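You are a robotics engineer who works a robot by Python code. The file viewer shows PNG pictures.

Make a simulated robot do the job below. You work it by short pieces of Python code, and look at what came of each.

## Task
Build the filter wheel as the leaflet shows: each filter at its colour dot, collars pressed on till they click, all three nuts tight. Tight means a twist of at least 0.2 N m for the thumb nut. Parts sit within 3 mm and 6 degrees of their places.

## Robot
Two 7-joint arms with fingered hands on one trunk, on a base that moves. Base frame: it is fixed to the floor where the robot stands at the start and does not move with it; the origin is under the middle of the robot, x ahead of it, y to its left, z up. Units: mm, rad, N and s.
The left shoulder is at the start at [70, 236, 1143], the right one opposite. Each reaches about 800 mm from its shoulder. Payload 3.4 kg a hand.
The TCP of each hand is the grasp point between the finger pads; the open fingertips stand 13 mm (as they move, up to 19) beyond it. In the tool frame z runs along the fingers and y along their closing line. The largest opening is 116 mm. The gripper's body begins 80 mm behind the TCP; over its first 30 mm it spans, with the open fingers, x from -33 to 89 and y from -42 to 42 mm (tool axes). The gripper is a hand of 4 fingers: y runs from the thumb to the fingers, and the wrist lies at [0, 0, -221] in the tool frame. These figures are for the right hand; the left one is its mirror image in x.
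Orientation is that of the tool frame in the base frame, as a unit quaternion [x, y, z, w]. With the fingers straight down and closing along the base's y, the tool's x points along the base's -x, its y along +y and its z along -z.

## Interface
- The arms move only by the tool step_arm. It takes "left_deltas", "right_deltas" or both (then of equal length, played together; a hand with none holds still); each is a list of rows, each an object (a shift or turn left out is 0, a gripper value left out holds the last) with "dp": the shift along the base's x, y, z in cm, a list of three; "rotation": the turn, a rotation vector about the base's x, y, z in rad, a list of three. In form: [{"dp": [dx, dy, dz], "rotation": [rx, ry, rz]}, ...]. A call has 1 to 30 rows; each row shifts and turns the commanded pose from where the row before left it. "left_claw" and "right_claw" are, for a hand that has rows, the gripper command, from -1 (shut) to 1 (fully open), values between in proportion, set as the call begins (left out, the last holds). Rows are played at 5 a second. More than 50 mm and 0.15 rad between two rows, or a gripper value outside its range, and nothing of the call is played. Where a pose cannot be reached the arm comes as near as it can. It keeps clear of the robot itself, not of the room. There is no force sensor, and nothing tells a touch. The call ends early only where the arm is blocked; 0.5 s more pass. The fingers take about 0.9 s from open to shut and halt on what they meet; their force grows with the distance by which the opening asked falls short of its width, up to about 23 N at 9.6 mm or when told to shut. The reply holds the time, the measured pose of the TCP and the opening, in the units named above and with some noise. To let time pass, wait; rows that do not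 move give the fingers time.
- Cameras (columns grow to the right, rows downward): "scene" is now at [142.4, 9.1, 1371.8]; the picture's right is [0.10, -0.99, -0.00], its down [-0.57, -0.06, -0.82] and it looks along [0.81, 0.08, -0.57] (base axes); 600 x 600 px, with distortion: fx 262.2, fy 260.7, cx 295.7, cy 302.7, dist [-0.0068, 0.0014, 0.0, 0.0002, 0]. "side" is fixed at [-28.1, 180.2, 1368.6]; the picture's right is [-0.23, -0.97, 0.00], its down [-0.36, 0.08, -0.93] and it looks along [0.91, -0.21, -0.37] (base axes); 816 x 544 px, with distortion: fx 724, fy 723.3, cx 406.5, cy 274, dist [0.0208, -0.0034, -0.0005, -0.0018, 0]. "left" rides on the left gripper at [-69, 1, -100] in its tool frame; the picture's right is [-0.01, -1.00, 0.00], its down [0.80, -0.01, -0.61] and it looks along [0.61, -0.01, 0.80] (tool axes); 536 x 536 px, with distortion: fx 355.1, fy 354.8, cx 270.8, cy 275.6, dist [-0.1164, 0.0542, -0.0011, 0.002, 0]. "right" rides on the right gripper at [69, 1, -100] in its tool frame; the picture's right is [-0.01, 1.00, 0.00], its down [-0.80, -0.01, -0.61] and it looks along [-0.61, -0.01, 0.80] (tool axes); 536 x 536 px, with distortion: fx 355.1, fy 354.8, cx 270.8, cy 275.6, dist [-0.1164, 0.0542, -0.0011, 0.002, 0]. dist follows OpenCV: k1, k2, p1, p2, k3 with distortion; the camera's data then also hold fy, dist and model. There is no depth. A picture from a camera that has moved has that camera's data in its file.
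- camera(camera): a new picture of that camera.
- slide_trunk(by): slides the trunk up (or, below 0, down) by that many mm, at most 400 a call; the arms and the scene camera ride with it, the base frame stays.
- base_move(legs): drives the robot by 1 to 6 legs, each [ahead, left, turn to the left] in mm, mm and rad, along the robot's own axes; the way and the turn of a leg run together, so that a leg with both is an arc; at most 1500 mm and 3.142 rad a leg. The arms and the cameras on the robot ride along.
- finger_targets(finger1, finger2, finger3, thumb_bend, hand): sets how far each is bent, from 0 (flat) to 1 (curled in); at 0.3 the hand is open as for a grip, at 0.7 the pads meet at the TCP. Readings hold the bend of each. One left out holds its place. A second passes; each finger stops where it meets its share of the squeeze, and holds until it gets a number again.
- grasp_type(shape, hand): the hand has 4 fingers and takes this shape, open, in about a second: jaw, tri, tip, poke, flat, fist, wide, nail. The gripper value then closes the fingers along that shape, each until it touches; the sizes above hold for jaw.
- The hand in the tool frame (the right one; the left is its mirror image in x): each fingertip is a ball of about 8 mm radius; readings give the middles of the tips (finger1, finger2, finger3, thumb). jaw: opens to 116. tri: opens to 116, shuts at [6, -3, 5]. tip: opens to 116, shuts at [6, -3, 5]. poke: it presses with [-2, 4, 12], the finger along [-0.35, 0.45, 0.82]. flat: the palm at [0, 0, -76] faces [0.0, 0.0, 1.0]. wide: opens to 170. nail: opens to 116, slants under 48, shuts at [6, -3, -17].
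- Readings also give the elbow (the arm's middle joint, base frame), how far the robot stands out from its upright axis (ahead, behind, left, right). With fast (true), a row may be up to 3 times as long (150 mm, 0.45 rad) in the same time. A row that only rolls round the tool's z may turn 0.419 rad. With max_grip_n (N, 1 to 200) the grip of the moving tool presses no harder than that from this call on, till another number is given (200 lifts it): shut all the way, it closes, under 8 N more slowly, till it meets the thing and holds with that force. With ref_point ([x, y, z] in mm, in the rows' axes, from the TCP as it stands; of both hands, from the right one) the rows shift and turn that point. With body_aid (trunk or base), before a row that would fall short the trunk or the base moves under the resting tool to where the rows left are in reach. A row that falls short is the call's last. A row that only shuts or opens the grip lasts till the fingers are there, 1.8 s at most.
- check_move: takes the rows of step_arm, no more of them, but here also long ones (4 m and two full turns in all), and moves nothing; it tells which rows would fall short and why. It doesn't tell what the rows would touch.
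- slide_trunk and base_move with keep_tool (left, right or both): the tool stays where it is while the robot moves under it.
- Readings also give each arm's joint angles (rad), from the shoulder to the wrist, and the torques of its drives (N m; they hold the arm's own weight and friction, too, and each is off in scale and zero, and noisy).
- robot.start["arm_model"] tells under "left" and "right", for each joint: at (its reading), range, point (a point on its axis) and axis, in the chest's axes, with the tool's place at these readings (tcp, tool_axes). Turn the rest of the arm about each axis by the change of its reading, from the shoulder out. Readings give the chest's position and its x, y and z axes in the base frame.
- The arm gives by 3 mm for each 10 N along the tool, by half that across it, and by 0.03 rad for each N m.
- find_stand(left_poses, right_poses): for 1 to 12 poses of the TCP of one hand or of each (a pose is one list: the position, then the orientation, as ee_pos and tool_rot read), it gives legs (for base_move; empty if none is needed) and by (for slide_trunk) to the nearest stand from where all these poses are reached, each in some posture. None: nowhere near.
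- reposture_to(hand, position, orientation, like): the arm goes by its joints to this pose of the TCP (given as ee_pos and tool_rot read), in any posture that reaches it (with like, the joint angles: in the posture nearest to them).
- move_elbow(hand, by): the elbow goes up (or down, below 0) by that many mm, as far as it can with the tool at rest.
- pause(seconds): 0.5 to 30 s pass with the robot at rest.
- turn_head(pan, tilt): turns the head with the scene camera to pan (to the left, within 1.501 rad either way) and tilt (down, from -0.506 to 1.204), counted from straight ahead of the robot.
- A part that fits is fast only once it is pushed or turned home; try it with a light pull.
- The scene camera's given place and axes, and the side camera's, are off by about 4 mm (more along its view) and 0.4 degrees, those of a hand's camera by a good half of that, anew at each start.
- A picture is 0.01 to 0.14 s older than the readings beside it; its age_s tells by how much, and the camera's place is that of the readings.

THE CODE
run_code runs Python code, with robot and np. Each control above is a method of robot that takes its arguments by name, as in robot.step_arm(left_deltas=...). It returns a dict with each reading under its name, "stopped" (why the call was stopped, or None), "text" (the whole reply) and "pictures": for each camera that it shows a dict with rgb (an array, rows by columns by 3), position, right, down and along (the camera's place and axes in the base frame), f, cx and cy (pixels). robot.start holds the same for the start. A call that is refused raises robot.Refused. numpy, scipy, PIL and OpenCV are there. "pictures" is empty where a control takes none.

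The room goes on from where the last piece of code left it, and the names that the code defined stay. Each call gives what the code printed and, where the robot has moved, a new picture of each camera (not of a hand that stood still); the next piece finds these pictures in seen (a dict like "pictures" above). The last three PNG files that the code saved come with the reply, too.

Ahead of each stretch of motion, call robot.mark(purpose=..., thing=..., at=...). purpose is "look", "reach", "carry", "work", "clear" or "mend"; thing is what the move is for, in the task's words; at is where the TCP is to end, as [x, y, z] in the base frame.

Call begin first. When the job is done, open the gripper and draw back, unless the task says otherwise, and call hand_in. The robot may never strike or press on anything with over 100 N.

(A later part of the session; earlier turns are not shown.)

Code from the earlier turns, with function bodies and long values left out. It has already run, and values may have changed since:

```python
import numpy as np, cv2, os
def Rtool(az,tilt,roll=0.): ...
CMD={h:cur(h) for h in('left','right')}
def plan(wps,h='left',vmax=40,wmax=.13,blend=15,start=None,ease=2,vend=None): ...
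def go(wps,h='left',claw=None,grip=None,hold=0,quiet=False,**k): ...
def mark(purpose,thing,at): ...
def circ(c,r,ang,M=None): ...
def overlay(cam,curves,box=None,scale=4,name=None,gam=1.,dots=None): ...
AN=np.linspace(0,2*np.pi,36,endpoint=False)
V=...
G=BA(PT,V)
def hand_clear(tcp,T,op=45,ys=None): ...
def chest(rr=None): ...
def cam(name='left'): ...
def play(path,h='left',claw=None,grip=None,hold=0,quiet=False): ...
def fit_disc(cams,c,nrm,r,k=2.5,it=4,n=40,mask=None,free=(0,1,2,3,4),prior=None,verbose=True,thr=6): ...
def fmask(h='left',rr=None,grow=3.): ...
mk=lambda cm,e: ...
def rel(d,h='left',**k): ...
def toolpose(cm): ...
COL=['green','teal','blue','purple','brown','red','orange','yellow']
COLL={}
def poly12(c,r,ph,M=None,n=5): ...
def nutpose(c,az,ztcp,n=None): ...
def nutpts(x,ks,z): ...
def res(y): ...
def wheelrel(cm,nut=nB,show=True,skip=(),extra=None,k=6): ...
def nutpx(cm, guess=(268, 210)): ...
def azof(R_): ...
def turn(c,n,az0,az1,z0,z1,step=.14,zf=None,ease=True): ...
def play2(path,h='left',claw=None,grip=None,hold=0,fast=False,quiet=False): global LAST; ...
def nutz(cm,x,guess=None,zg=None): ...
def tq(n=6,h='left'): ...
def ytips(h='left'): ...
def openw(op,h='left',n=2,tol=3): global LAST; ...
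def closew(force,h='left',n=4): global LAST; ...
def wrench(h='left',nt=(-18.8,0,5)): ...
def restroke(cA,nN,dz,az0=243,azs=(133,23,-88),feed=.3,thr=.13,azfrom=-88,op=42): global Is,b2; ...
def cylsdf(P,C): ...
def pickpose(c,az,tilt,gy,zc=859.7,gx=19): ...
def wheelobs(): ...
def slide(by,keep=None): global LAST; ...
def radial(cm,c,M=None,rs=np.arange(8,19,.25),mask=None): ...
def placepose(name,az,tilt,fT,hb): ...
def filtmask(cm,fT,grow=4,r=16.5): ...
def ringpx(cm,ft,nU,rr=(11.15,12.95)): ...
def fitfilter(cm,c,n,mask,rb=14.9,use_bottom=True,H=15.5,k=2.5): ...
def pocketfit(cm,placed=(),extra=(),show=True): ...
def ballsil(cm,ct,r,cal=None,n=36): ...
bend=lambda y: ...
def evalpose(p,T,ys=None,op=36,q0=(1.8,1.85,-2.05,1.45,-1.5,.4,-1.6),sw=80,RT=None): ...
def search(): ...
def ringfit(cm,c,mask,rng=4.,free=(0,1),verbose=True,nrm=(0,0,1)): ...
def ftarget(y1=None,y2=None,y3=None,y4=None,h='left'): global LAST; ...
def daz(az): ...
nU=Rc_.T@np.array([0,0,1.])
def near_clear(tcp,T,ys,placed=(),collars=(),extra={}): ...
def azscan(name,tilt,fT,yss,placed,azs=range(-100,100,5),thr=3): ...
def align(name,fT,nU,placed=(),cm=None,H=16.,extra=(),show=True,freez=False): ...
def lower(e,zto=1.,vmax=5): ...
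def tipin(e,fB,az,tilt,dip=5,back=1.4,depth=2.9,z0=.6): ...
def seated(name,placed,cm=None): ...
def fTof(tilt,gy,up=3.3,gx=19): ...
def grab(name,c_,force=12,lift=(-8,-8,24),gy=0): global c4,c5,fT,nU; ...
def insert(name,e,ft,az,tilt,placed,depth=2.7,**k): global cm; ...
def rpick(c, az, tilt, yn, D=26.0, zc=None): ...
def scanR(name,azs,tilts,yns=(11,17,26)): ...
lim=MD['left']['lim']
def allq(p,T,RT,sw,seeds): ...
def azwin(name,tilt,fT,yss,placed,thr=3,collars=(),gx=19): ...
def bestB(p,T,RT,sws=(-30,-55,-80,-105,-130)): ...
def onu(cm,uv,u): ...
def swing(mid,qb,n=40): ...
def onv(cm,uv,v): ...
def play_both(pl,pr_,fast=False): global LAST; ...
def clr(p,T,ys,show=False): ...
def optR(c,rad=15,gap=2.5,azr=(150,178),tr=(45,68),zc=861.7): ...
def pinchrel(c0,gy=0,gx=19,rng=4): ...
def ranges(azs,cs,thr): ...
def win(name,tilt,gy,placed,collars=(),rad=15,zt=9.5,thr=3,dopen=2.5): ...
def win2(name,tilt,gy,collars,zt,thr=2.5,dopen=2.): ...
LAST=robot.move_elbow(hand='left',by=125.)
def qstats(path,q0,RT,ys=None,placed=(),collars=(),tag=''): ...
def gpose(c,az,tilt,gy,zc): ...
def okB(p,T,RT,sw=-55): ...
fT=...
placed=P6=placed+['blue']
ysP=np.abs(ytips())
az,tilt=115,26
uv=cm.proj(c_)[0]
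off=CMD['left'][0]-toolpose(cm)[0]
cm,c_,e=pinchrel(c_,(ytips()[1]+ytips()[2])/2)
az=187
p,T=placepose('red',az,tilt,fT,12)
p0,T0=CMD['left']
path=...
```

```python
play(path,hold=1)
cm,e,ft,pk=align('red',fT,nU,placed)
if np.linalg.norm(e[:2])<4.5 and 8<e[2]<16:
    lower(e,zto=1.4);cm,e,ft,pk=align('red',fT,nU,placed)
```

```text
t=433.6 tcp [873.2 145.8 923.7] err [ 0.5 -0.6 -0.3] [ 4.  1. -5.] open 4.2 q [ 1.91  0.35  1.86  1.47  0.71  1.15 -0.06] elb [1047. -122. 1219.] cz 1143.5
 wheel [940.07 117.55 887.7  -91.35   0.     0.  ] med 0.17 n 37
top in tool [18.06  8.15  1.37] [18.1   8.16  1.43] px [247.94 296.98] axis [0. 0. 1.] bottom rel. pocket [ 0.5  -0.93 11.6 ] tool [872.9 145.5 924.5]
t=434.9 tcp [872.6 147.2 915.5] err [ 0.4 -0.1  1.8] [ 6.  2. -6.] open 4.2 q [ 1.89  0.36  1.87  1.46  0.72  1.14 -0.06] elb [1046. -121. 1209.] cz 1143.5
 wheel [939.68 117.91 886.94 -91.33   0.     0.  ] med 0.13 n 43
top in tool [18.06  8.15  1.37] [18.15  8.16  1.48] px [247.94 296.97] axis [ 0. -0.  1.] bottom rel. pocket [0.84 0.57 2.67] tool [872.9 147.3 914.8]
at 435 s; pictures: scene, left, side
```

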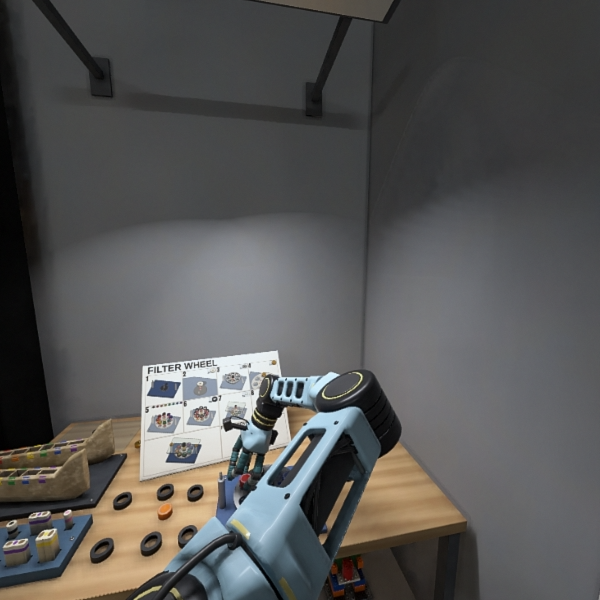

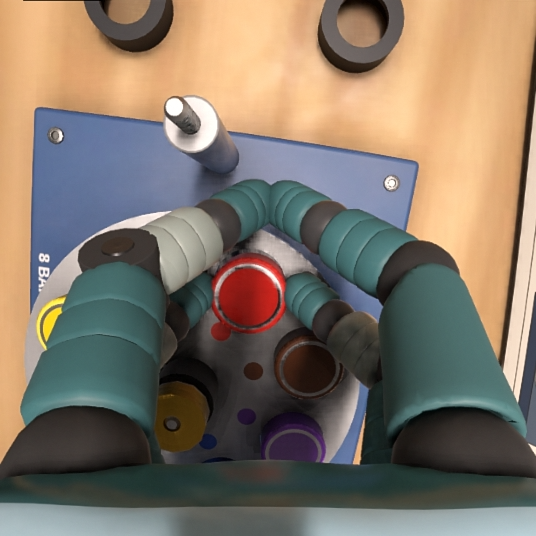

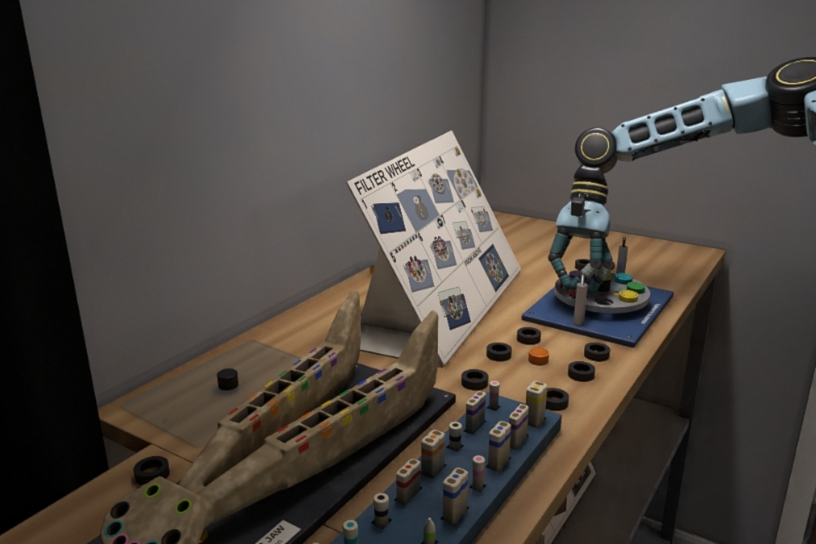

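```python
e=insert('red',e,ft,az,tilt,placed,depth=2.7);print(e,ytips())
```

```text
t=437.2 tcp [870.3 145.  910.5] err [-0.9 -1.7  2.1] [ 3. -6. -4.] open 4.2 q [ 1.89  0.37  1.88  1.46  0.73  1.12 -0.07] elb [1046. -121. 1212.] cz 1143.5
 wheel [939.8  118.34 886.82 -91.23   0.     0.  ] med 0.2 n 36
top in tool [18.08  8.21  1.36] [17.76  8.18  0.99] px [247.78 297.05] axis [-0. -0.  1.] bottom rel. pocket [-0.67 -0.49 -1.86] tool [871.3 146.6 910.1]
[-2.88 -0.98 -0.08]
[-0.67 -0.49 -1.86] [  7.   28.2 -11.   -5. ]
at 437 s; pictures: scene, left, side
```

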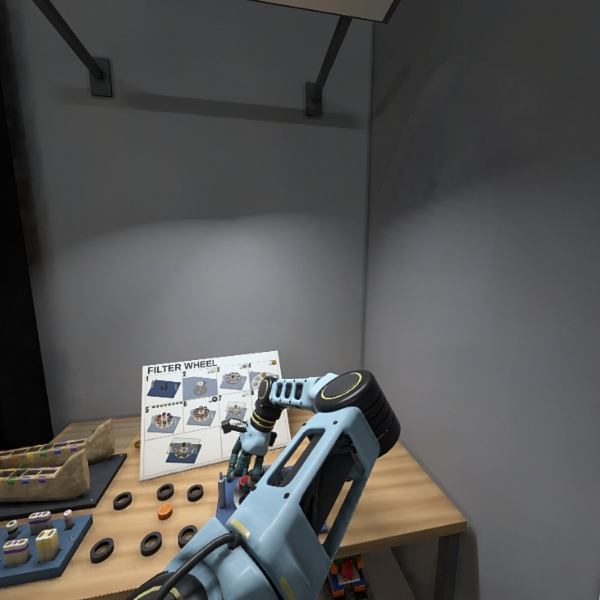

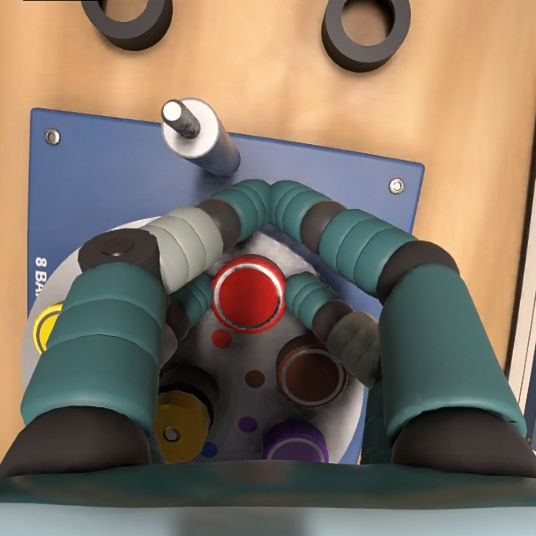

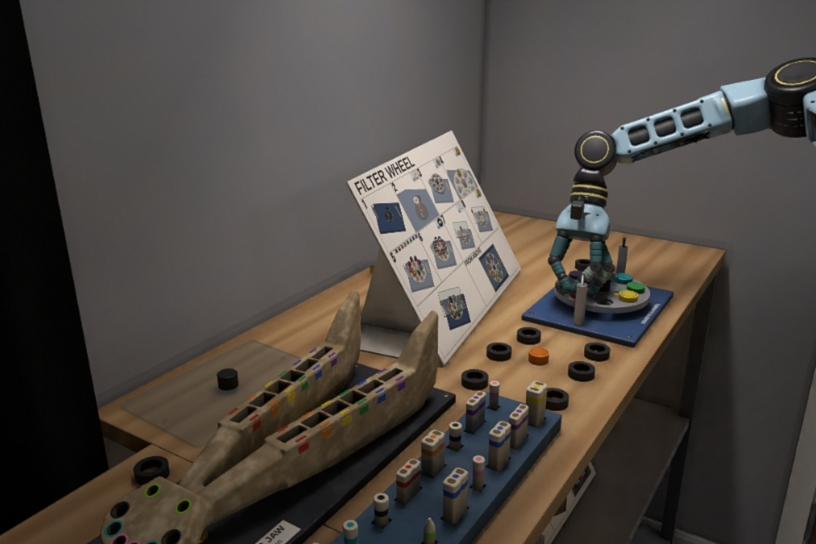

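```python
mark('clear','red filter',CMD['left'][0]+[0,0,50]);ftarget(8,35,17,8);seated('red',placed)
P7=placed+['red']
for tl in (26,30,32,35,38):
    print(tl,win('orange',tl,9,P7),win('orange',tl,12,P7))
```

```text
tips [  8.2  37.2 -17.   -7.8] 438.1
 wheel [939.9  118.37 886.93 -91.21   0.     0.  ] med 0.14 n 40
 disc [888.85 140.55 896.76] n [0. 0. 1.] med 0.1 73
red top rel pocket [ 0.22 -0.34  9.83] tips [  8.2  37.2 -17.   -7.8]
26 [80..95] best 90:7 [300..320] best 310:8 [90..95] best 95:5 [300..320] best 305:8
30 [80..100] best 95:7 [300..320] best 305:7 [80..95] best 95:7 [300..320] best 305:8
32 [80..100] best 95:7 [305..320] best 310:7 [80..100] best 95:7 [300..320] best 310:7
35 [80..100] best 95:7 [310..320] best 315:5 [85..100] best 95:7 [305..320] best 310:6
38 [85..100] best 100:6 [315..320] best 315:4 [85..100] best 95:6 [310..320] best 310:4
at 438 s; pictures: scene, left, side, a.png
```

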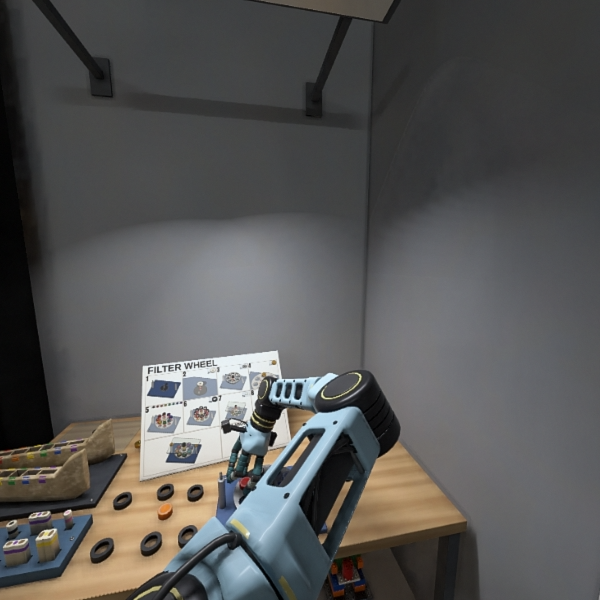

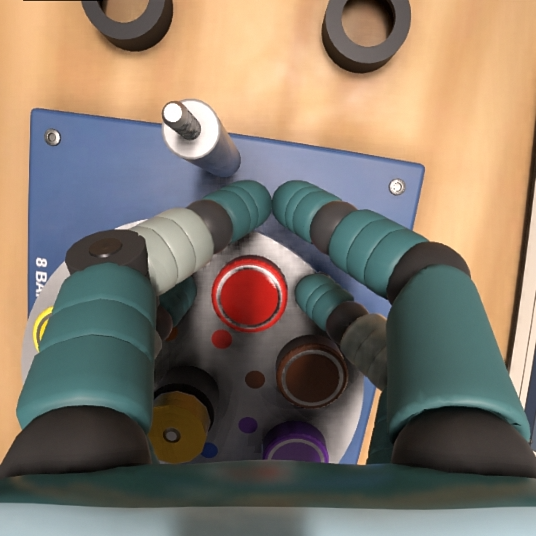

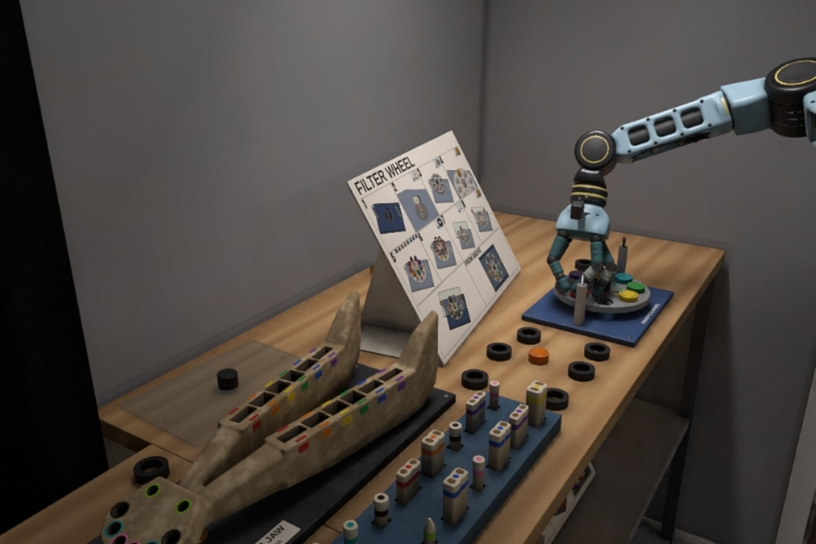

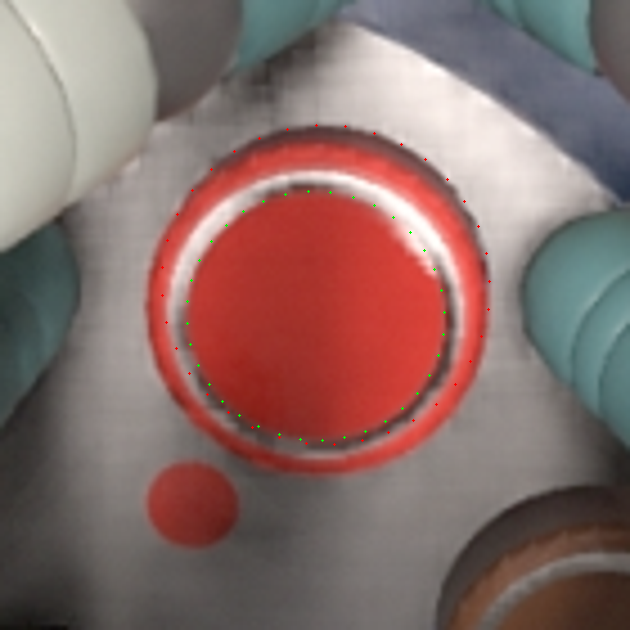

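```python
placed=P7
def EXC(skip=()):
    d={'c%s'%k:(v[0],v[1],19,861.2) for k,v in COLL.items() if k not in skip};d['wheel']=(940.35,117.25,80,886.8);return d
q0=np.array(LAST['left_joint angles']);RT=chest();ysP=np.abs(ytips());tilt=30
for az in (90,105,120,135,150,165,180):
    p,T=pickpose(G['orange'],az,tilt,9,zc=861.9)
    p0,T0=CMD['left']
    path=plan([p0+[0,0,55],(p0+[-50,0,72],Rtool(187-(187-az)*.3,28)),(p+[25,0,85],Rtool(az+(187-az)*.1,30)),(p+[0,0,30],T),(p,T)])
    print(az,tilt,near_clear(p,T,ysP,placed,extra=EXC()),hand_clear(p,T,ys=ysP)['obs'])
    q=qstats(path,q0,RT,ysP,placed)
    p2,T2=placepose('orange',92,tilt,fTof(tilt,9),0)
    q=qstats(plan([p+[0,0,60],(p+[50,0,105],Rtool(az-(az-92)*.3,30)),(p2+[0,0,60],T2),(p2,T2)],start=(p,T)),q,RT,ysP,placed,tag='   place')
```

```text
90 30 (15.3, 'c1') 51.04592704095302
 n 19 jm 0.04(q1) err 34.4 arm 137 q [ 2.93  0.72  1.5   1.88  1.28  0.35 -2.96] elbow [ 831.  -90. 1326.] obs 10 wall 378 near (10.8, 'sL')
   place n 12 jm 0.04(q1) err 21.7 arm 139 q [ 2.58  0.26  2.    2.2   1.8   0.23 -2.95] elbow [ 964. -168. 1355.] obs 6 wall 403 near (8.1, 'sL')
105 30 (14.0, 'c1') 48.69908286298131
 n 17 jm 0.03(q1) err 18.0 arm 126 q [ 2.94  0.71  1.55  1.94  1.51  0.18 -2.96] elbow [ 833.  -92. 1329.] obs 9 wall 378 near (11.0, 'sL')
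   place n 12 jm 0.03(q1) err 20.1 arm 126 q [ 2.35  0.16  1.95  2.23  1.86  0.46 -2.87] elbow [1017. -181. 1322.] obs 6 wall 402 near (8.1, 'sL')
120 30 (13.2, 'c1') 50.02627177133057
 n 15 jm 0.03(q1) err 1.0 arm 108 q [ 2.93  0.71  1.62  1.98  0.16 -0.05 -1.36] elbow [ 835.  -91. 1328.] obs 10 wall 378 near (13.2, 'sL')
   place n 12 jm 0.03(q1) err 0.1 arm 108 q [ 2.84  0.39  2.03  2.25  0.26 -0.1  -1.57] elbow [ 894. -152. 1372.] obs 7 wall 402 near (8.1, 'sL')
135 30 (12.5, 'c1') 43.19538157616459
 n 13 jm 0.33(q1) err 0.3 arm 93 q [ 2.63  0.69  1.74  1.92  0.52  0.08 -1.31] elbow [ 892.  -81. 1309.] obs 10 wall 378 near (11.4, 'sL')
   place n 12 jm 0.08(q1) err 0.2 arm 93 q [ 2.85  0.39  2.03  2.25  0.3  -0.1  -1.62] elbow [ 893. -151. 1372.] obs 7 wall 398 near (8.1, 'sL')
150 30 (12.2, 'c4') 38.152174459806616
 n 12 jm 0.61(q1) err 0.2 arm 83 q [ 2.34  0.66  1.82  1.83  0.63  0.28 -1.02] elbow [ 942.  -76. 1276.] obs 9 wall 378 near (11.5, 'sL')
   place n 14 jm 0.08(q1) err 0.1 arm 83 q [ 2.85  0.39  2.03  2.25  0.3  -0.1  -1.62] elbow [ 893. -152. 1372.] obs 10 wall 393 near (8.1, 'sL')
165 30 (11.9, 'c4') 30.258222080216818
 n 11 jm 0.69(q3) err 0.2 arm 78 q [ 2.12  0.66  1.85  1.72  0.67  0.51 -0.72] elbow [ 968.  -71. 1241.] obs 9 wall 378 near (12.2, 'sL')
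   place n 16 jm 0.08(q1) err 0.1 arm 78 q [ 2.85  0.39  2.03  2.25  0.29 -0.1  -1.61] elbow [ 893. -152. 1372.] obs 7 wall 392 near (8.1, 'sL')
180 30 (10.2, 'c1') 35.48666882509027
 n 11 jm 0.69(q3) err 0.1 arm 79 q [ 1.98  0.69  1.85  1.59  0.68  0.73 -0.45] elbow [ 974.  -64. 1213.] obs 8 wall 378 near (11.3, 'sL')
   place n 18 jm 0.08(q1) err 0.1 arm 79 q [ 2.84  0.39  2.03  2.25  0.29 -0.1  -1.61] elbow [ 893. -152. 1372.] obs 6 wall 387 near (8.1, 'sL')
at 438 s; pictures: none, as the robot has not moved
```

```python
print(lim)
for az in (180,200,220,240,260):
    p,T=pickpose(G['orange'],az,tilt,9,zc=861.9)
    p0,T0=CMD['left']
    path=plan([p0+[0,0,55],(p0+[-50,0,72],Rtool(187-(187-az)*.3,28)),(p+[25,0,85],Rtool(az+(187-az)*.1,30)),(p+[0,0,30],T),(p,T)])
    print(az,tilt,near_clear(p,T,ysP,placed,extra=EXC()),hand_clear(p,T,ys=ysP)['obs'])
    q=qstats(path,q0,RT,ysP,placed)
    p2,T2=placepose('orange',308,tilt,fTof(tilt,9),0)
    q=qstats(plan([p+[0,0,60],(p+[50,0,105],Rtool(az-(az-308)*.3,30)),(p2+[0,0,60],T2),(p2,T2)],start=(p,T)),q,RT,ysP,placed,tag='   place')
```

```text
[[-1.15  2.97]
 [-0.4   2.57]
 [-2.57  2.57]
 [ 0.03  2.51]
 [-2.86  2.86]
 [-2.01  2.01]
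 [-3.    3.  ]]
180 30 (10.2, 'c1') 35.48666882509027
 n 11 jm 0.69(q3) err 0.1 arm 79 q [ 1.98  0.69  1.85  1.59  0.68  0.73 -0.45] elbow [ 974.  -64. 1213.] obs 8 wall 378 near (11.3, 'sL')
   place n 24 jm 0.14(q6) err 0.1 arm 79 q [1.92 0.65 1.76 1.49 1.22 1.73 1.52] elbow [ 985.  -69. 1207.] obs 7 wall 316 near (8.1, 'hub')
200 30 (7.2, 'c1') 50.47289693968261
 n 11 jm 0.69(q3) err 0.1 arm 91 q [ 1.87  0.77  1.85  1.41  0.68  1.01 -0.11] elbow [ 960.  -51. 1188.] obs 8 wall 366 near (10.4, 'sL')
   place n 21 jm 0.13(q6) err 0.1 arm 91 q [1.92 0.65 1.76 1.49 1.22 1.73 1.52] elbow [ 984.  -69. 1207.] obs 6 wall 313 near (8.1, 'hub')
220 30 (7.7, 'c1') 58.634890117820305
 n 11 jm 0.64(q6) err 0.1 arm 105 q [1.82 0.89 1.85 1.21 0.69 1.25 0.21] elbow [ 932.  -37. 1173.] obs 7 wall 339 near (10.2, 'sL')
   place n 18 jm 0.13(q6) err 0.1 arm 105 q [1.92 0.65 1.76 1.49 1.22 1.73 1.52] elbow [ 984.  -69. 1207.] obs 7 wall 309 near (8.1, 'hub')
240 30 (13.7, 'c1') 53.826807429629994
 n 14 jm 0.45(q6) err 0.2 arm 98 q [1.81 1.03 1.86 1.03 0.72 1.46 0.52] elbow [ 896.  -26. 1163.] obs 5 wall 320 near (8.3, 'sL')
   place n 16 jm 0.12(q6) err 0.1 arm 98 q [1.91 0.65 1.76 1.49 1.22 1.73 1.52] elbow [ 985.  -69. 1206.] obs 8 wall 308 near (8.1, 'hub')
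260 30 (17.5, 'c4') 59.968562705485695
 n 16 jm 0.29(q6) err 0.2 arm 86 q [1.84 1.16 1.85 0.89 0.76 1.61 0.82] elbow [ 861.  -21. 1158.] obs 4 wall 312 near (7.3, 'sL')
   place n 13 jm 0.10(q6) err 0.1 arm 86 q [1.91 0.65 1.76 1.49 1.22 1.73 1.52] elbow [ 985.  -69. 1205.] obs 9 wall 310 near (8.1, 'hub')
at 438 s; pictures: none, as the robot has not moved
```

```python
az,tilt=250,28
p,T=pickpose(G['orange'],az,tilt,9,zc=862.3);p0,T0=CMD['left']
path=plan([p0+[4,2,58],(p0+[-40,0,82],Rtool(205,27)),(p+[35,10,100],Rtool(240,28)),(p+[0,0,55],T),(p+[0,0,30],T)],vmax=40,wmax=.145)
print([near_clear(a,b,ysP,placed,extra=EXC()) for a,b in path]);q=qstats(path,q0,RT,ysP,placed)
mark('reach','orange filter',p)
play2(path,hold=1)
cm=cam('left');c_,_=ringfit(cm,G['orange'],fmask(grow=0),free=(0,1,2));uv=cm.proj(c_)[0];V['or_a']=cm
overlay(cm,[circ(c_,11.15,AN)],(uv[0]-70,uv[1]-70,uv[0]+70,uv[1]+70),4.5,'a.png',gam=.7);print(toolpose(cm)[0],CMD['left'][0],ytips())
```

```text
[(0.8, 'wheel'), (9.0, 'red'), (19.2, 'sL'), (26.5, 'sL'), (31.1, 'sL'), (24.0, 'sL'), (17.6, 'sL'), (22.2, 'sL'), (37.5, 'sL'), (50.5, 'sL'), (53.6, 'sL'), (47.4, 'c1'), (36.8, 'c1')]
 n 13 jm 0.38(q6) err 0.1 arm 113 q [1.92 1.04 1.71 1.04 0.77 1.56 0.61] elbow [ 889.  -27. 1178.] obs 10 wall 319 near (17.6, 'sL')
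t=441.0 tcp [694.2 123.5 907.6] err [-0.1 -0.3  2. ] [ 1.  1. -5.] open 0.6 q [1.92 1.04 1.71 1.05 0.78 1.56 0.6 ] elb [ 893.  -28. 1178.] cz 1143.6
 disc [706.66 135.58 865.21] n [0. 0. 1.] med 0.11 73
[694.35 124.28 908.11] [694.31 123.82 905.63] [  8.2  36.1 -17.   -7.8]
at 441 s; pictures: scene, left, side, a.png
```

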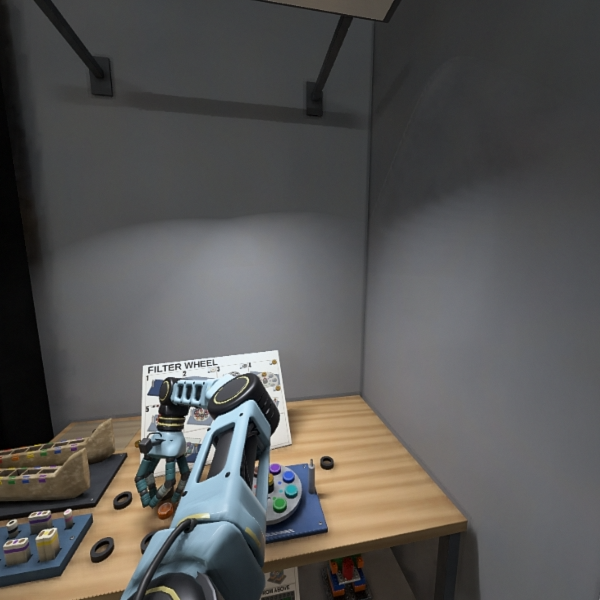

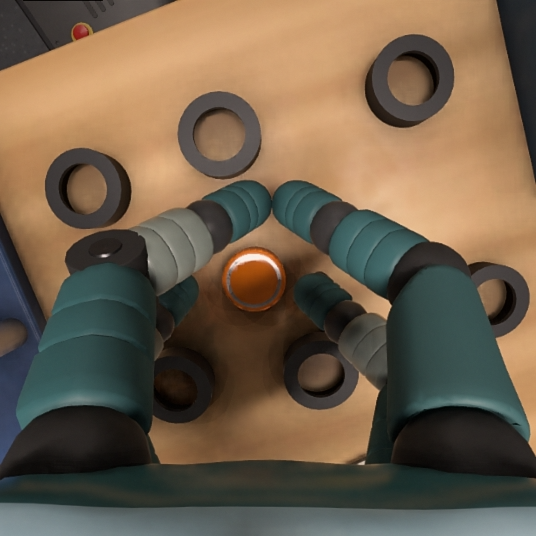

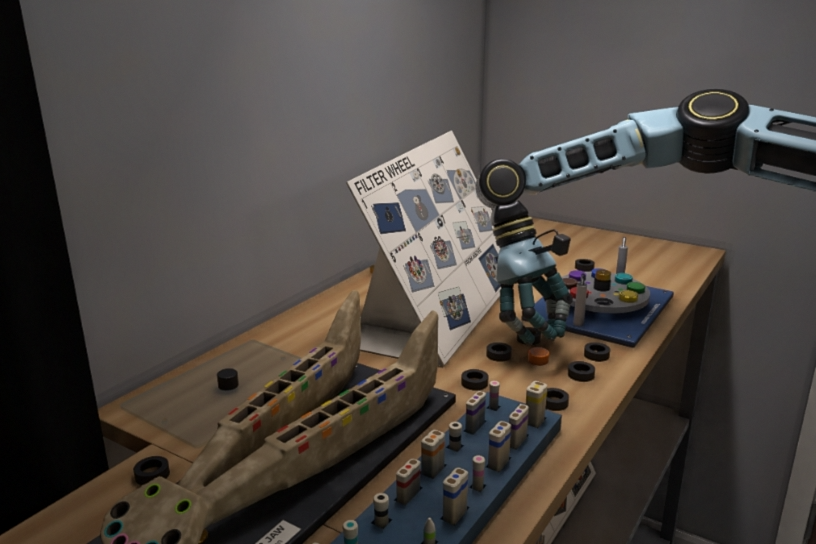

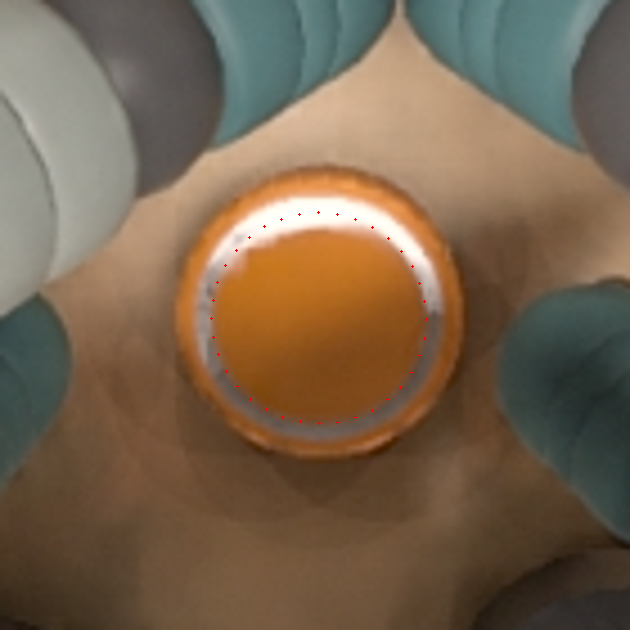

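```python
off=CMD['left'][0]-toolpose(cm)[0]
p,T=pickpose(c_,az,tilt,9.5,zc=865.2-3.0)
go([(p+.6*off+[0,0,12],T),(p+.6*off,T)],vmax=14,hold=2,blend=4)
cm,c_,e=pinchrel(c_,(ytips()[1]+ytips()[2])/2);V['or_b']=cm
```

```text
t=442.4 tcp [693.1 125.3 875.6] err [0.3 0.3 1.6] [ 0. -1. -4.] open 0.6 q [1.86 1.08 1.83 1.   0.75 1.5  0.64] elb [ 885.  -24. 1165.] cz 1143.6
 disc [707.47 136.41 866.09] n [0. 0. 1.] med 0.13 75
filter top rel. pinch: along 0.47 y 0.04 up 3.06 | tool [693.6 126.7 876.4] tips [  8.2  36.1 -17.   -7.8]
at 442 s; pictures: scene, left, side
```

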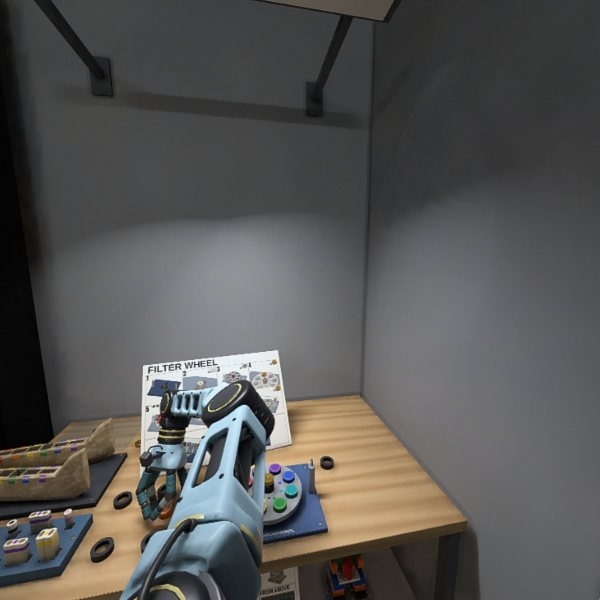

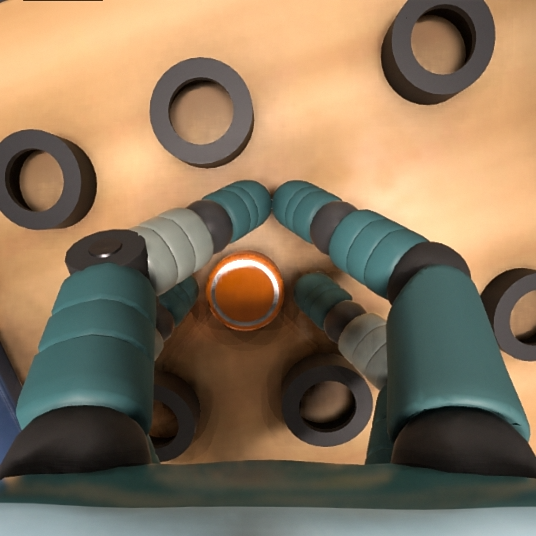

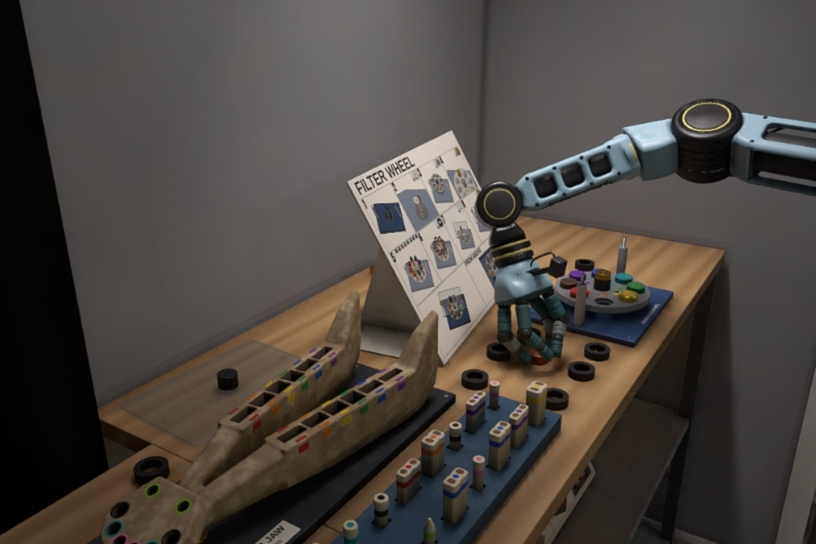

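```python
I1=grab('orange',c_)
az=307
p,T=placepose('orange',az,tilt,fT,12)
p0,T0=CMD['left']
path=plan([p0+[0,0,45],(p0+[55,-8,108],Rtool(268,tilt)),(p+[-12,0,62],Rtool(302,tilt)),(p+[0,0,25],T),(p,T)],vmax=38,wmax=.14)
ysG=np.abs(ytips())
q=qstats(path,np.array(LAST['left_joint angles']),chest(),ysG,placed)
print([near_clear(a,b,ysG,placed) for a,b in path]);print([round(hand_clear(a,b,ys=ysG)['obs']) for a,b in path]);print([ (a+b@fT).round() for a,b in path])
```

```text
closed [  5.7  29.3 -10.9  -4. ] 443.7
 disc [706.56 137.1  866.84] n [0. 0. 1.] med 0.18 70
filter top rel. pinch: along 0.22 y 8.6 up 4.0 | tool [693.5 126.8 876.2] tips [  5.7  29.3 -10.9  -4. ]
[16.94  8.6   1.57] [-0.47 -0.   -0.88]
 n 13 jm 0.14(q6) err 0.1 arm 96 q [1.93 0.61 1.72 1.52 1.21 1.73 1.51] elbow [ 991.  -75. 1212.] obs 13 wall 320 near (14.6, 'nut')
[(62.4, 'pL'), (62.4, 'pL'), (61.0, 'pL'), (53.7, 'sL'), (52.5, 'sL'), (42.7, 'sL'), (22.6, 'sL'), (15.8, 'sL'), (23.0, 'sL'), (30.9, 'sL'), (30.8, 'sL'), (16.7, 'nut'), (14.6, 'nut')]
[61, 61, 59, 51, 50, 40, 19, 13, 20, 30, 31, 23, 15]
[array([706., 135., 865.]), array([706., 135., 877.]), array([708., 135., 906.]), array([725., 134., 933.]), array([745., 132., 958.]), array([767., 128., 973.]), array([793., 122., 974.]), array([818., 115., 975.]), array([843., 108., 976.]), array([868., 100., 976.]), array([883.,  97., 956.]), array([888.,  97., 927.]), array([888.,  97., 915.])]
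at 444 s; pictures: scene, left, side
```

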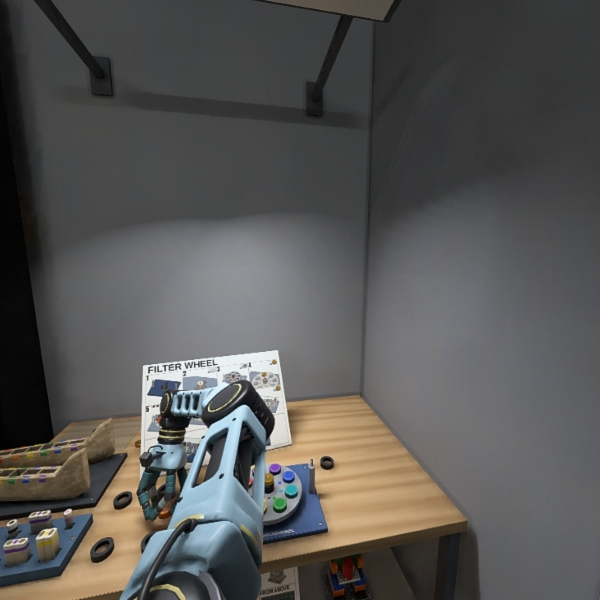

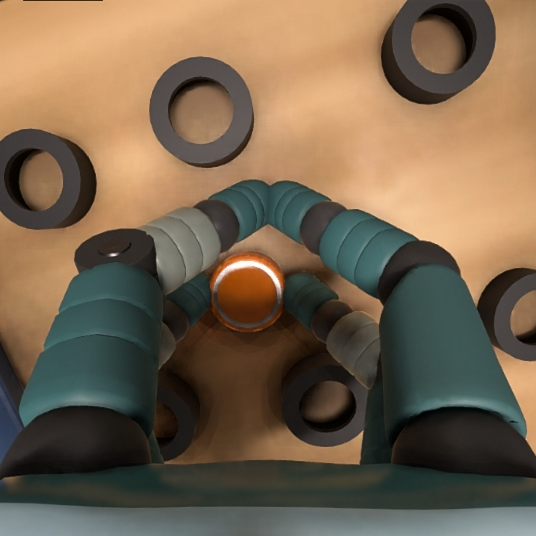

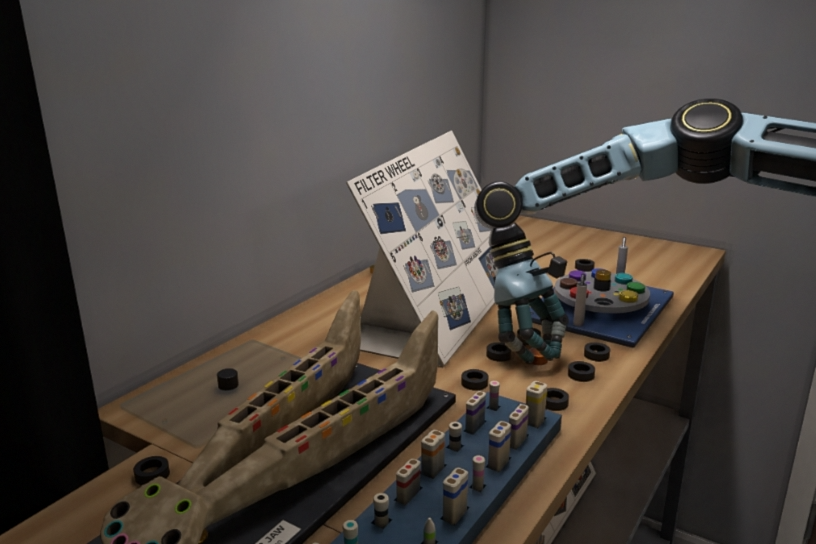

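```python
path=plan([p0+[0,0,45],(p0+[55,-12,116],Rtool(268,tilt)),(p+[-12,-3,68],Rtool(302,tilt)),(p+[0,0,25],T),(p,T)],vmax=40,wmax=.14)
q=qstats(path,np.array(LAST['left_joint angles']),chest(),ysG,placed)
play(path,hold=1)
cm,e,ft,pk=align('orange',fT,nU,placed)
if np.linalg.norm(e[:2])<4.5 and 8<e[2]<16:
    lower(e,zto=1.2);cm,e,ft,pk=align('orange',fT,nU,placed)
```

```text
n 13 jm 0.13(q6) err 0.1 arm 96 q [1.92 0.61 1.72 1.52 1.22 1.74 1.51] elbow [ 992.  -75. 1210.] obs 15 wall 320 near (14.6, 'nut')
t=446.6 tcp [888.9  81.5 927.1] err [-0.9  0.8  3. ] [-7.  2. -0.] open 4.9 q [2.05 0.63 1.76 1.51 1.11 1.65 1.55] elb [ 980.  -74. 1234.] cz 1142.7
 wheel [939.51 118.11 887.66 -90.99   0.     0.  ] med 0.09 n 60
top in tool [16.95  8.61  1.56] [17.17  8.63  1.81] px [246.68 294.41] axis [-0.    0.01  1.  ] bottom rel. pocket [ 0.68  0.26 13.09] tool [889.8  81.5 926.2]
t=447.9 tcp [889.6  80.4 914.1] err [ 0.5 -0.1  1.8] [-7.  2. -0.] open 4.9 q [2.03 0.64 1.78 1.51 1.12 1.62 1.55] elb [ 979.  -71. 1226.] cz 1142.7
 wheel [939.55 117.33 887.57 -91.2    0.     0.  ] med 0.14 n 58
top in tool [16.95  8.62  1.56] [17.15  8.64  1.79] px [246.63 294.4 ] axis [0.   0.01 1.  ] bottom rel. pocket [ 0.35 -0.08  1.26] tool [889.4  80.5 914.3]
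at 448 s; pictures: scene, left, side
```

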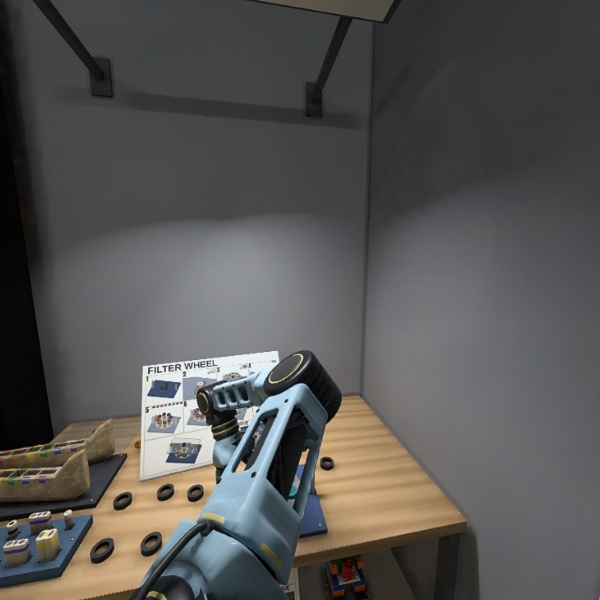

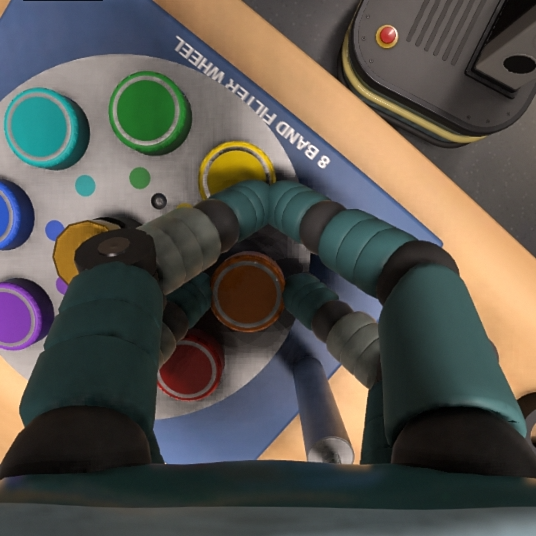

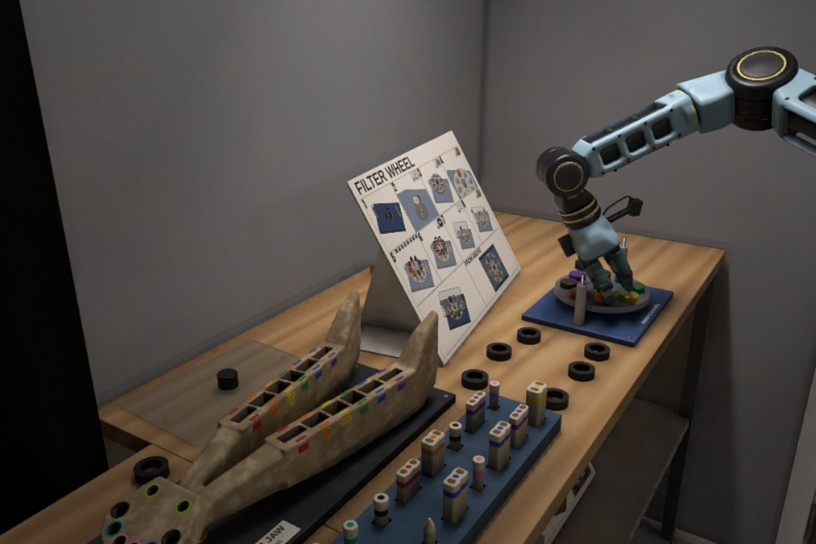

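```python
e=insert('orange',e,ft,az,tilt,placed,depth=2.8);print(e,ytips())
if e[2]<-1.2 and np.linalg.norm(e[:2])<1.2:
    mark('clear','orange filter',CMD['left'][0]+[0,0,50]);ftarget(8,35,17,8);seated('orange',placed)
```

```text
t=450.3 tcp [888.6  80.8 910.4] err [-0.3  0.4  2.2] [-4.  2. -6.] open 4.9 q [2.02 0.64 1.79 1.51 1.12 1.61 1.54] elb [ 980.  -70. 1226.] cz 1142.7
 wheel [939.44 117.74 887.97 -91.09   0.     0.  ] med 0.12 n 63
top in tool [16.96  8.81  1.56] [16.81  8.79  1.38] px [246.14 294.43] axis [-0.  0.  1.] bottom rel. pocket [ 0.03 -0.69 -1.75] tool [888.7  80.  911.6]
[-0.56 -1.55 -0.03]
[ 0.03 -0.69 -1.75] [  5.7  29.3 -10.9  -4. ]
tips [  8.   34.9 -17.1  -8.2] 451.6
 wheel [939.48 117.78 887.94 -91.13   0.     0.  ] med 0.11 n 58
 disc [887.13  97.25 897.72] n [0. 0. 1.] med 0.11 80
orange top rel pocket [-0.19 -0.13  9.78] tips [  8.   34.9 -17.1  -8.2]
at 452 s; pictures: scene, left, side, a.png
```

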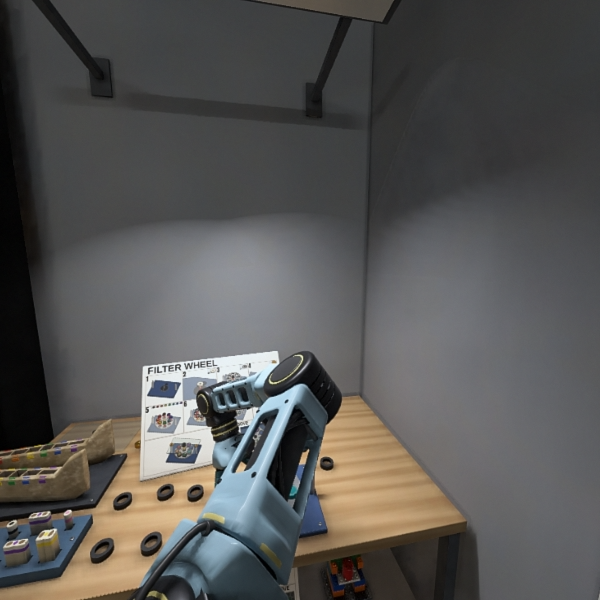

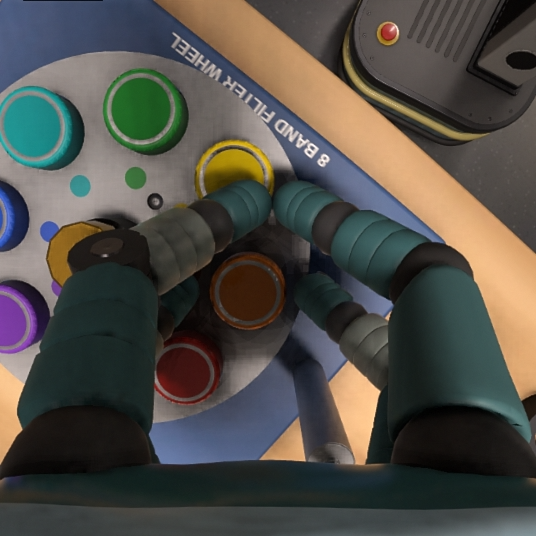

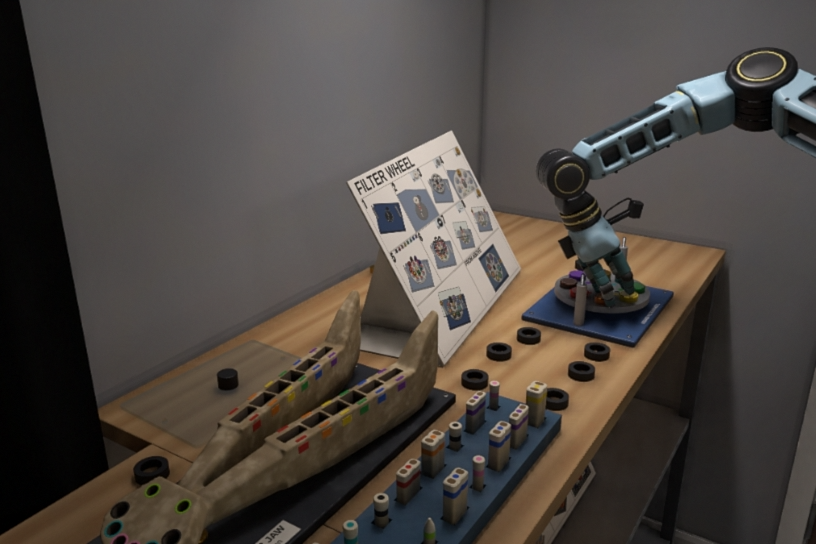

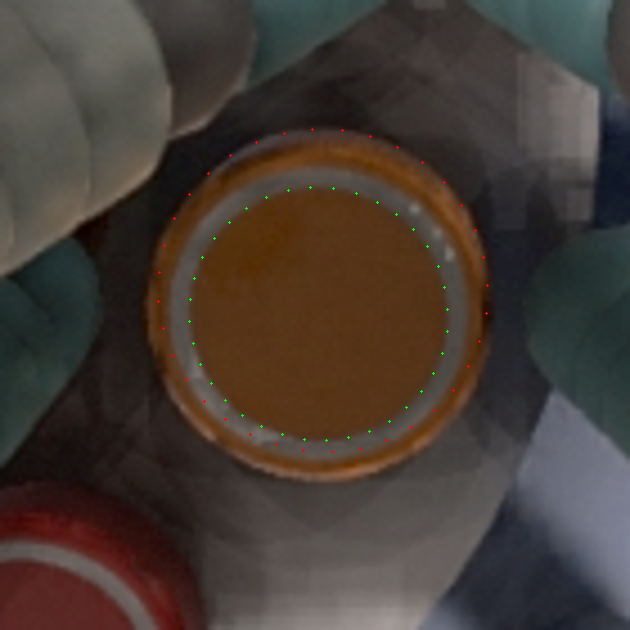

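```python
placed=ALLF=list(COL)
ims=[]
for key in ('or_a','or_b'):
    cm=V[key];fm=fmask()
    for k in range(6):
        c=np.r_[COLL[k][:2],861.2];uv=cm.proj(c)[0]
        if not(0<uv[0]<536 and 0<uv[1]<460): continue
        print(key,k,uv.round())
        try:
            x=fit_disc([cm],c,(0,0,1),[12,19],k=4,free=(0,1),mask=fm,verbose=False)[0]
            x=fit_disc([cm],x,(0,0,1),[12,19],k=2,free=(0,1,2),mask=fm)[0]
        except Exception as ex: print(ex)
cm=V['or_b']
overlay(cm,[],(0,40,280,240),4,'a.png',gam=.5)
overlay(cm,[],(270,0,536,130),4,'b.png',gam=.5)
```

```text
or_a 0 [494. 302.]
 disc [597.97 186.9  862.09] n [0. 0. 1.] med 0.08 52
or_a 1 [321. 375.]
 disc [691.81 193.45 861.82] n [0. 0. 1.] med 0.09 70
or_a 2 [175. 390.]
 disc [765.39 176.21 861.86] n [0. 0. 1.] med 0.11 53
or_a 3 [413.  78.]
 disc [607.12  72.64 862.12] n [0. 0. 1.] med 0.09 79
or_a 4 [219. 134.]
 disc [698.78  67.02 862.14] n [0. 0. 1.] med 0.12 78
or_a 5 [ 83. 189.]
 disc [768.63  67.13 861.92] n [0. 0. 1.] med 0.08 80
or_b 1 [329. 403.]
 disc [692.72 194.11 862.96] n [0. 0. 1.] med 0.11 70
or_b 2 [153. 421.]
 disc [766.   176.6  863.27] n [0. 0. 1.] med 0.12 32
or_b 3 [443.  37.]
 disc [607.8   73.58 862.64] n [0. 0. 1.] med 0.08 68
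or_b 4 [202. 109.]
 disc [699.48  67.82 862.62] n [0. 0. 1.] med 0.11 79
or_b 5 [ 37. 179.]
 disc [769.35  67.82 862.54] n [0. 0. 1.] med 0.08 67
at 452 s; pictures: a.png, b.png
```

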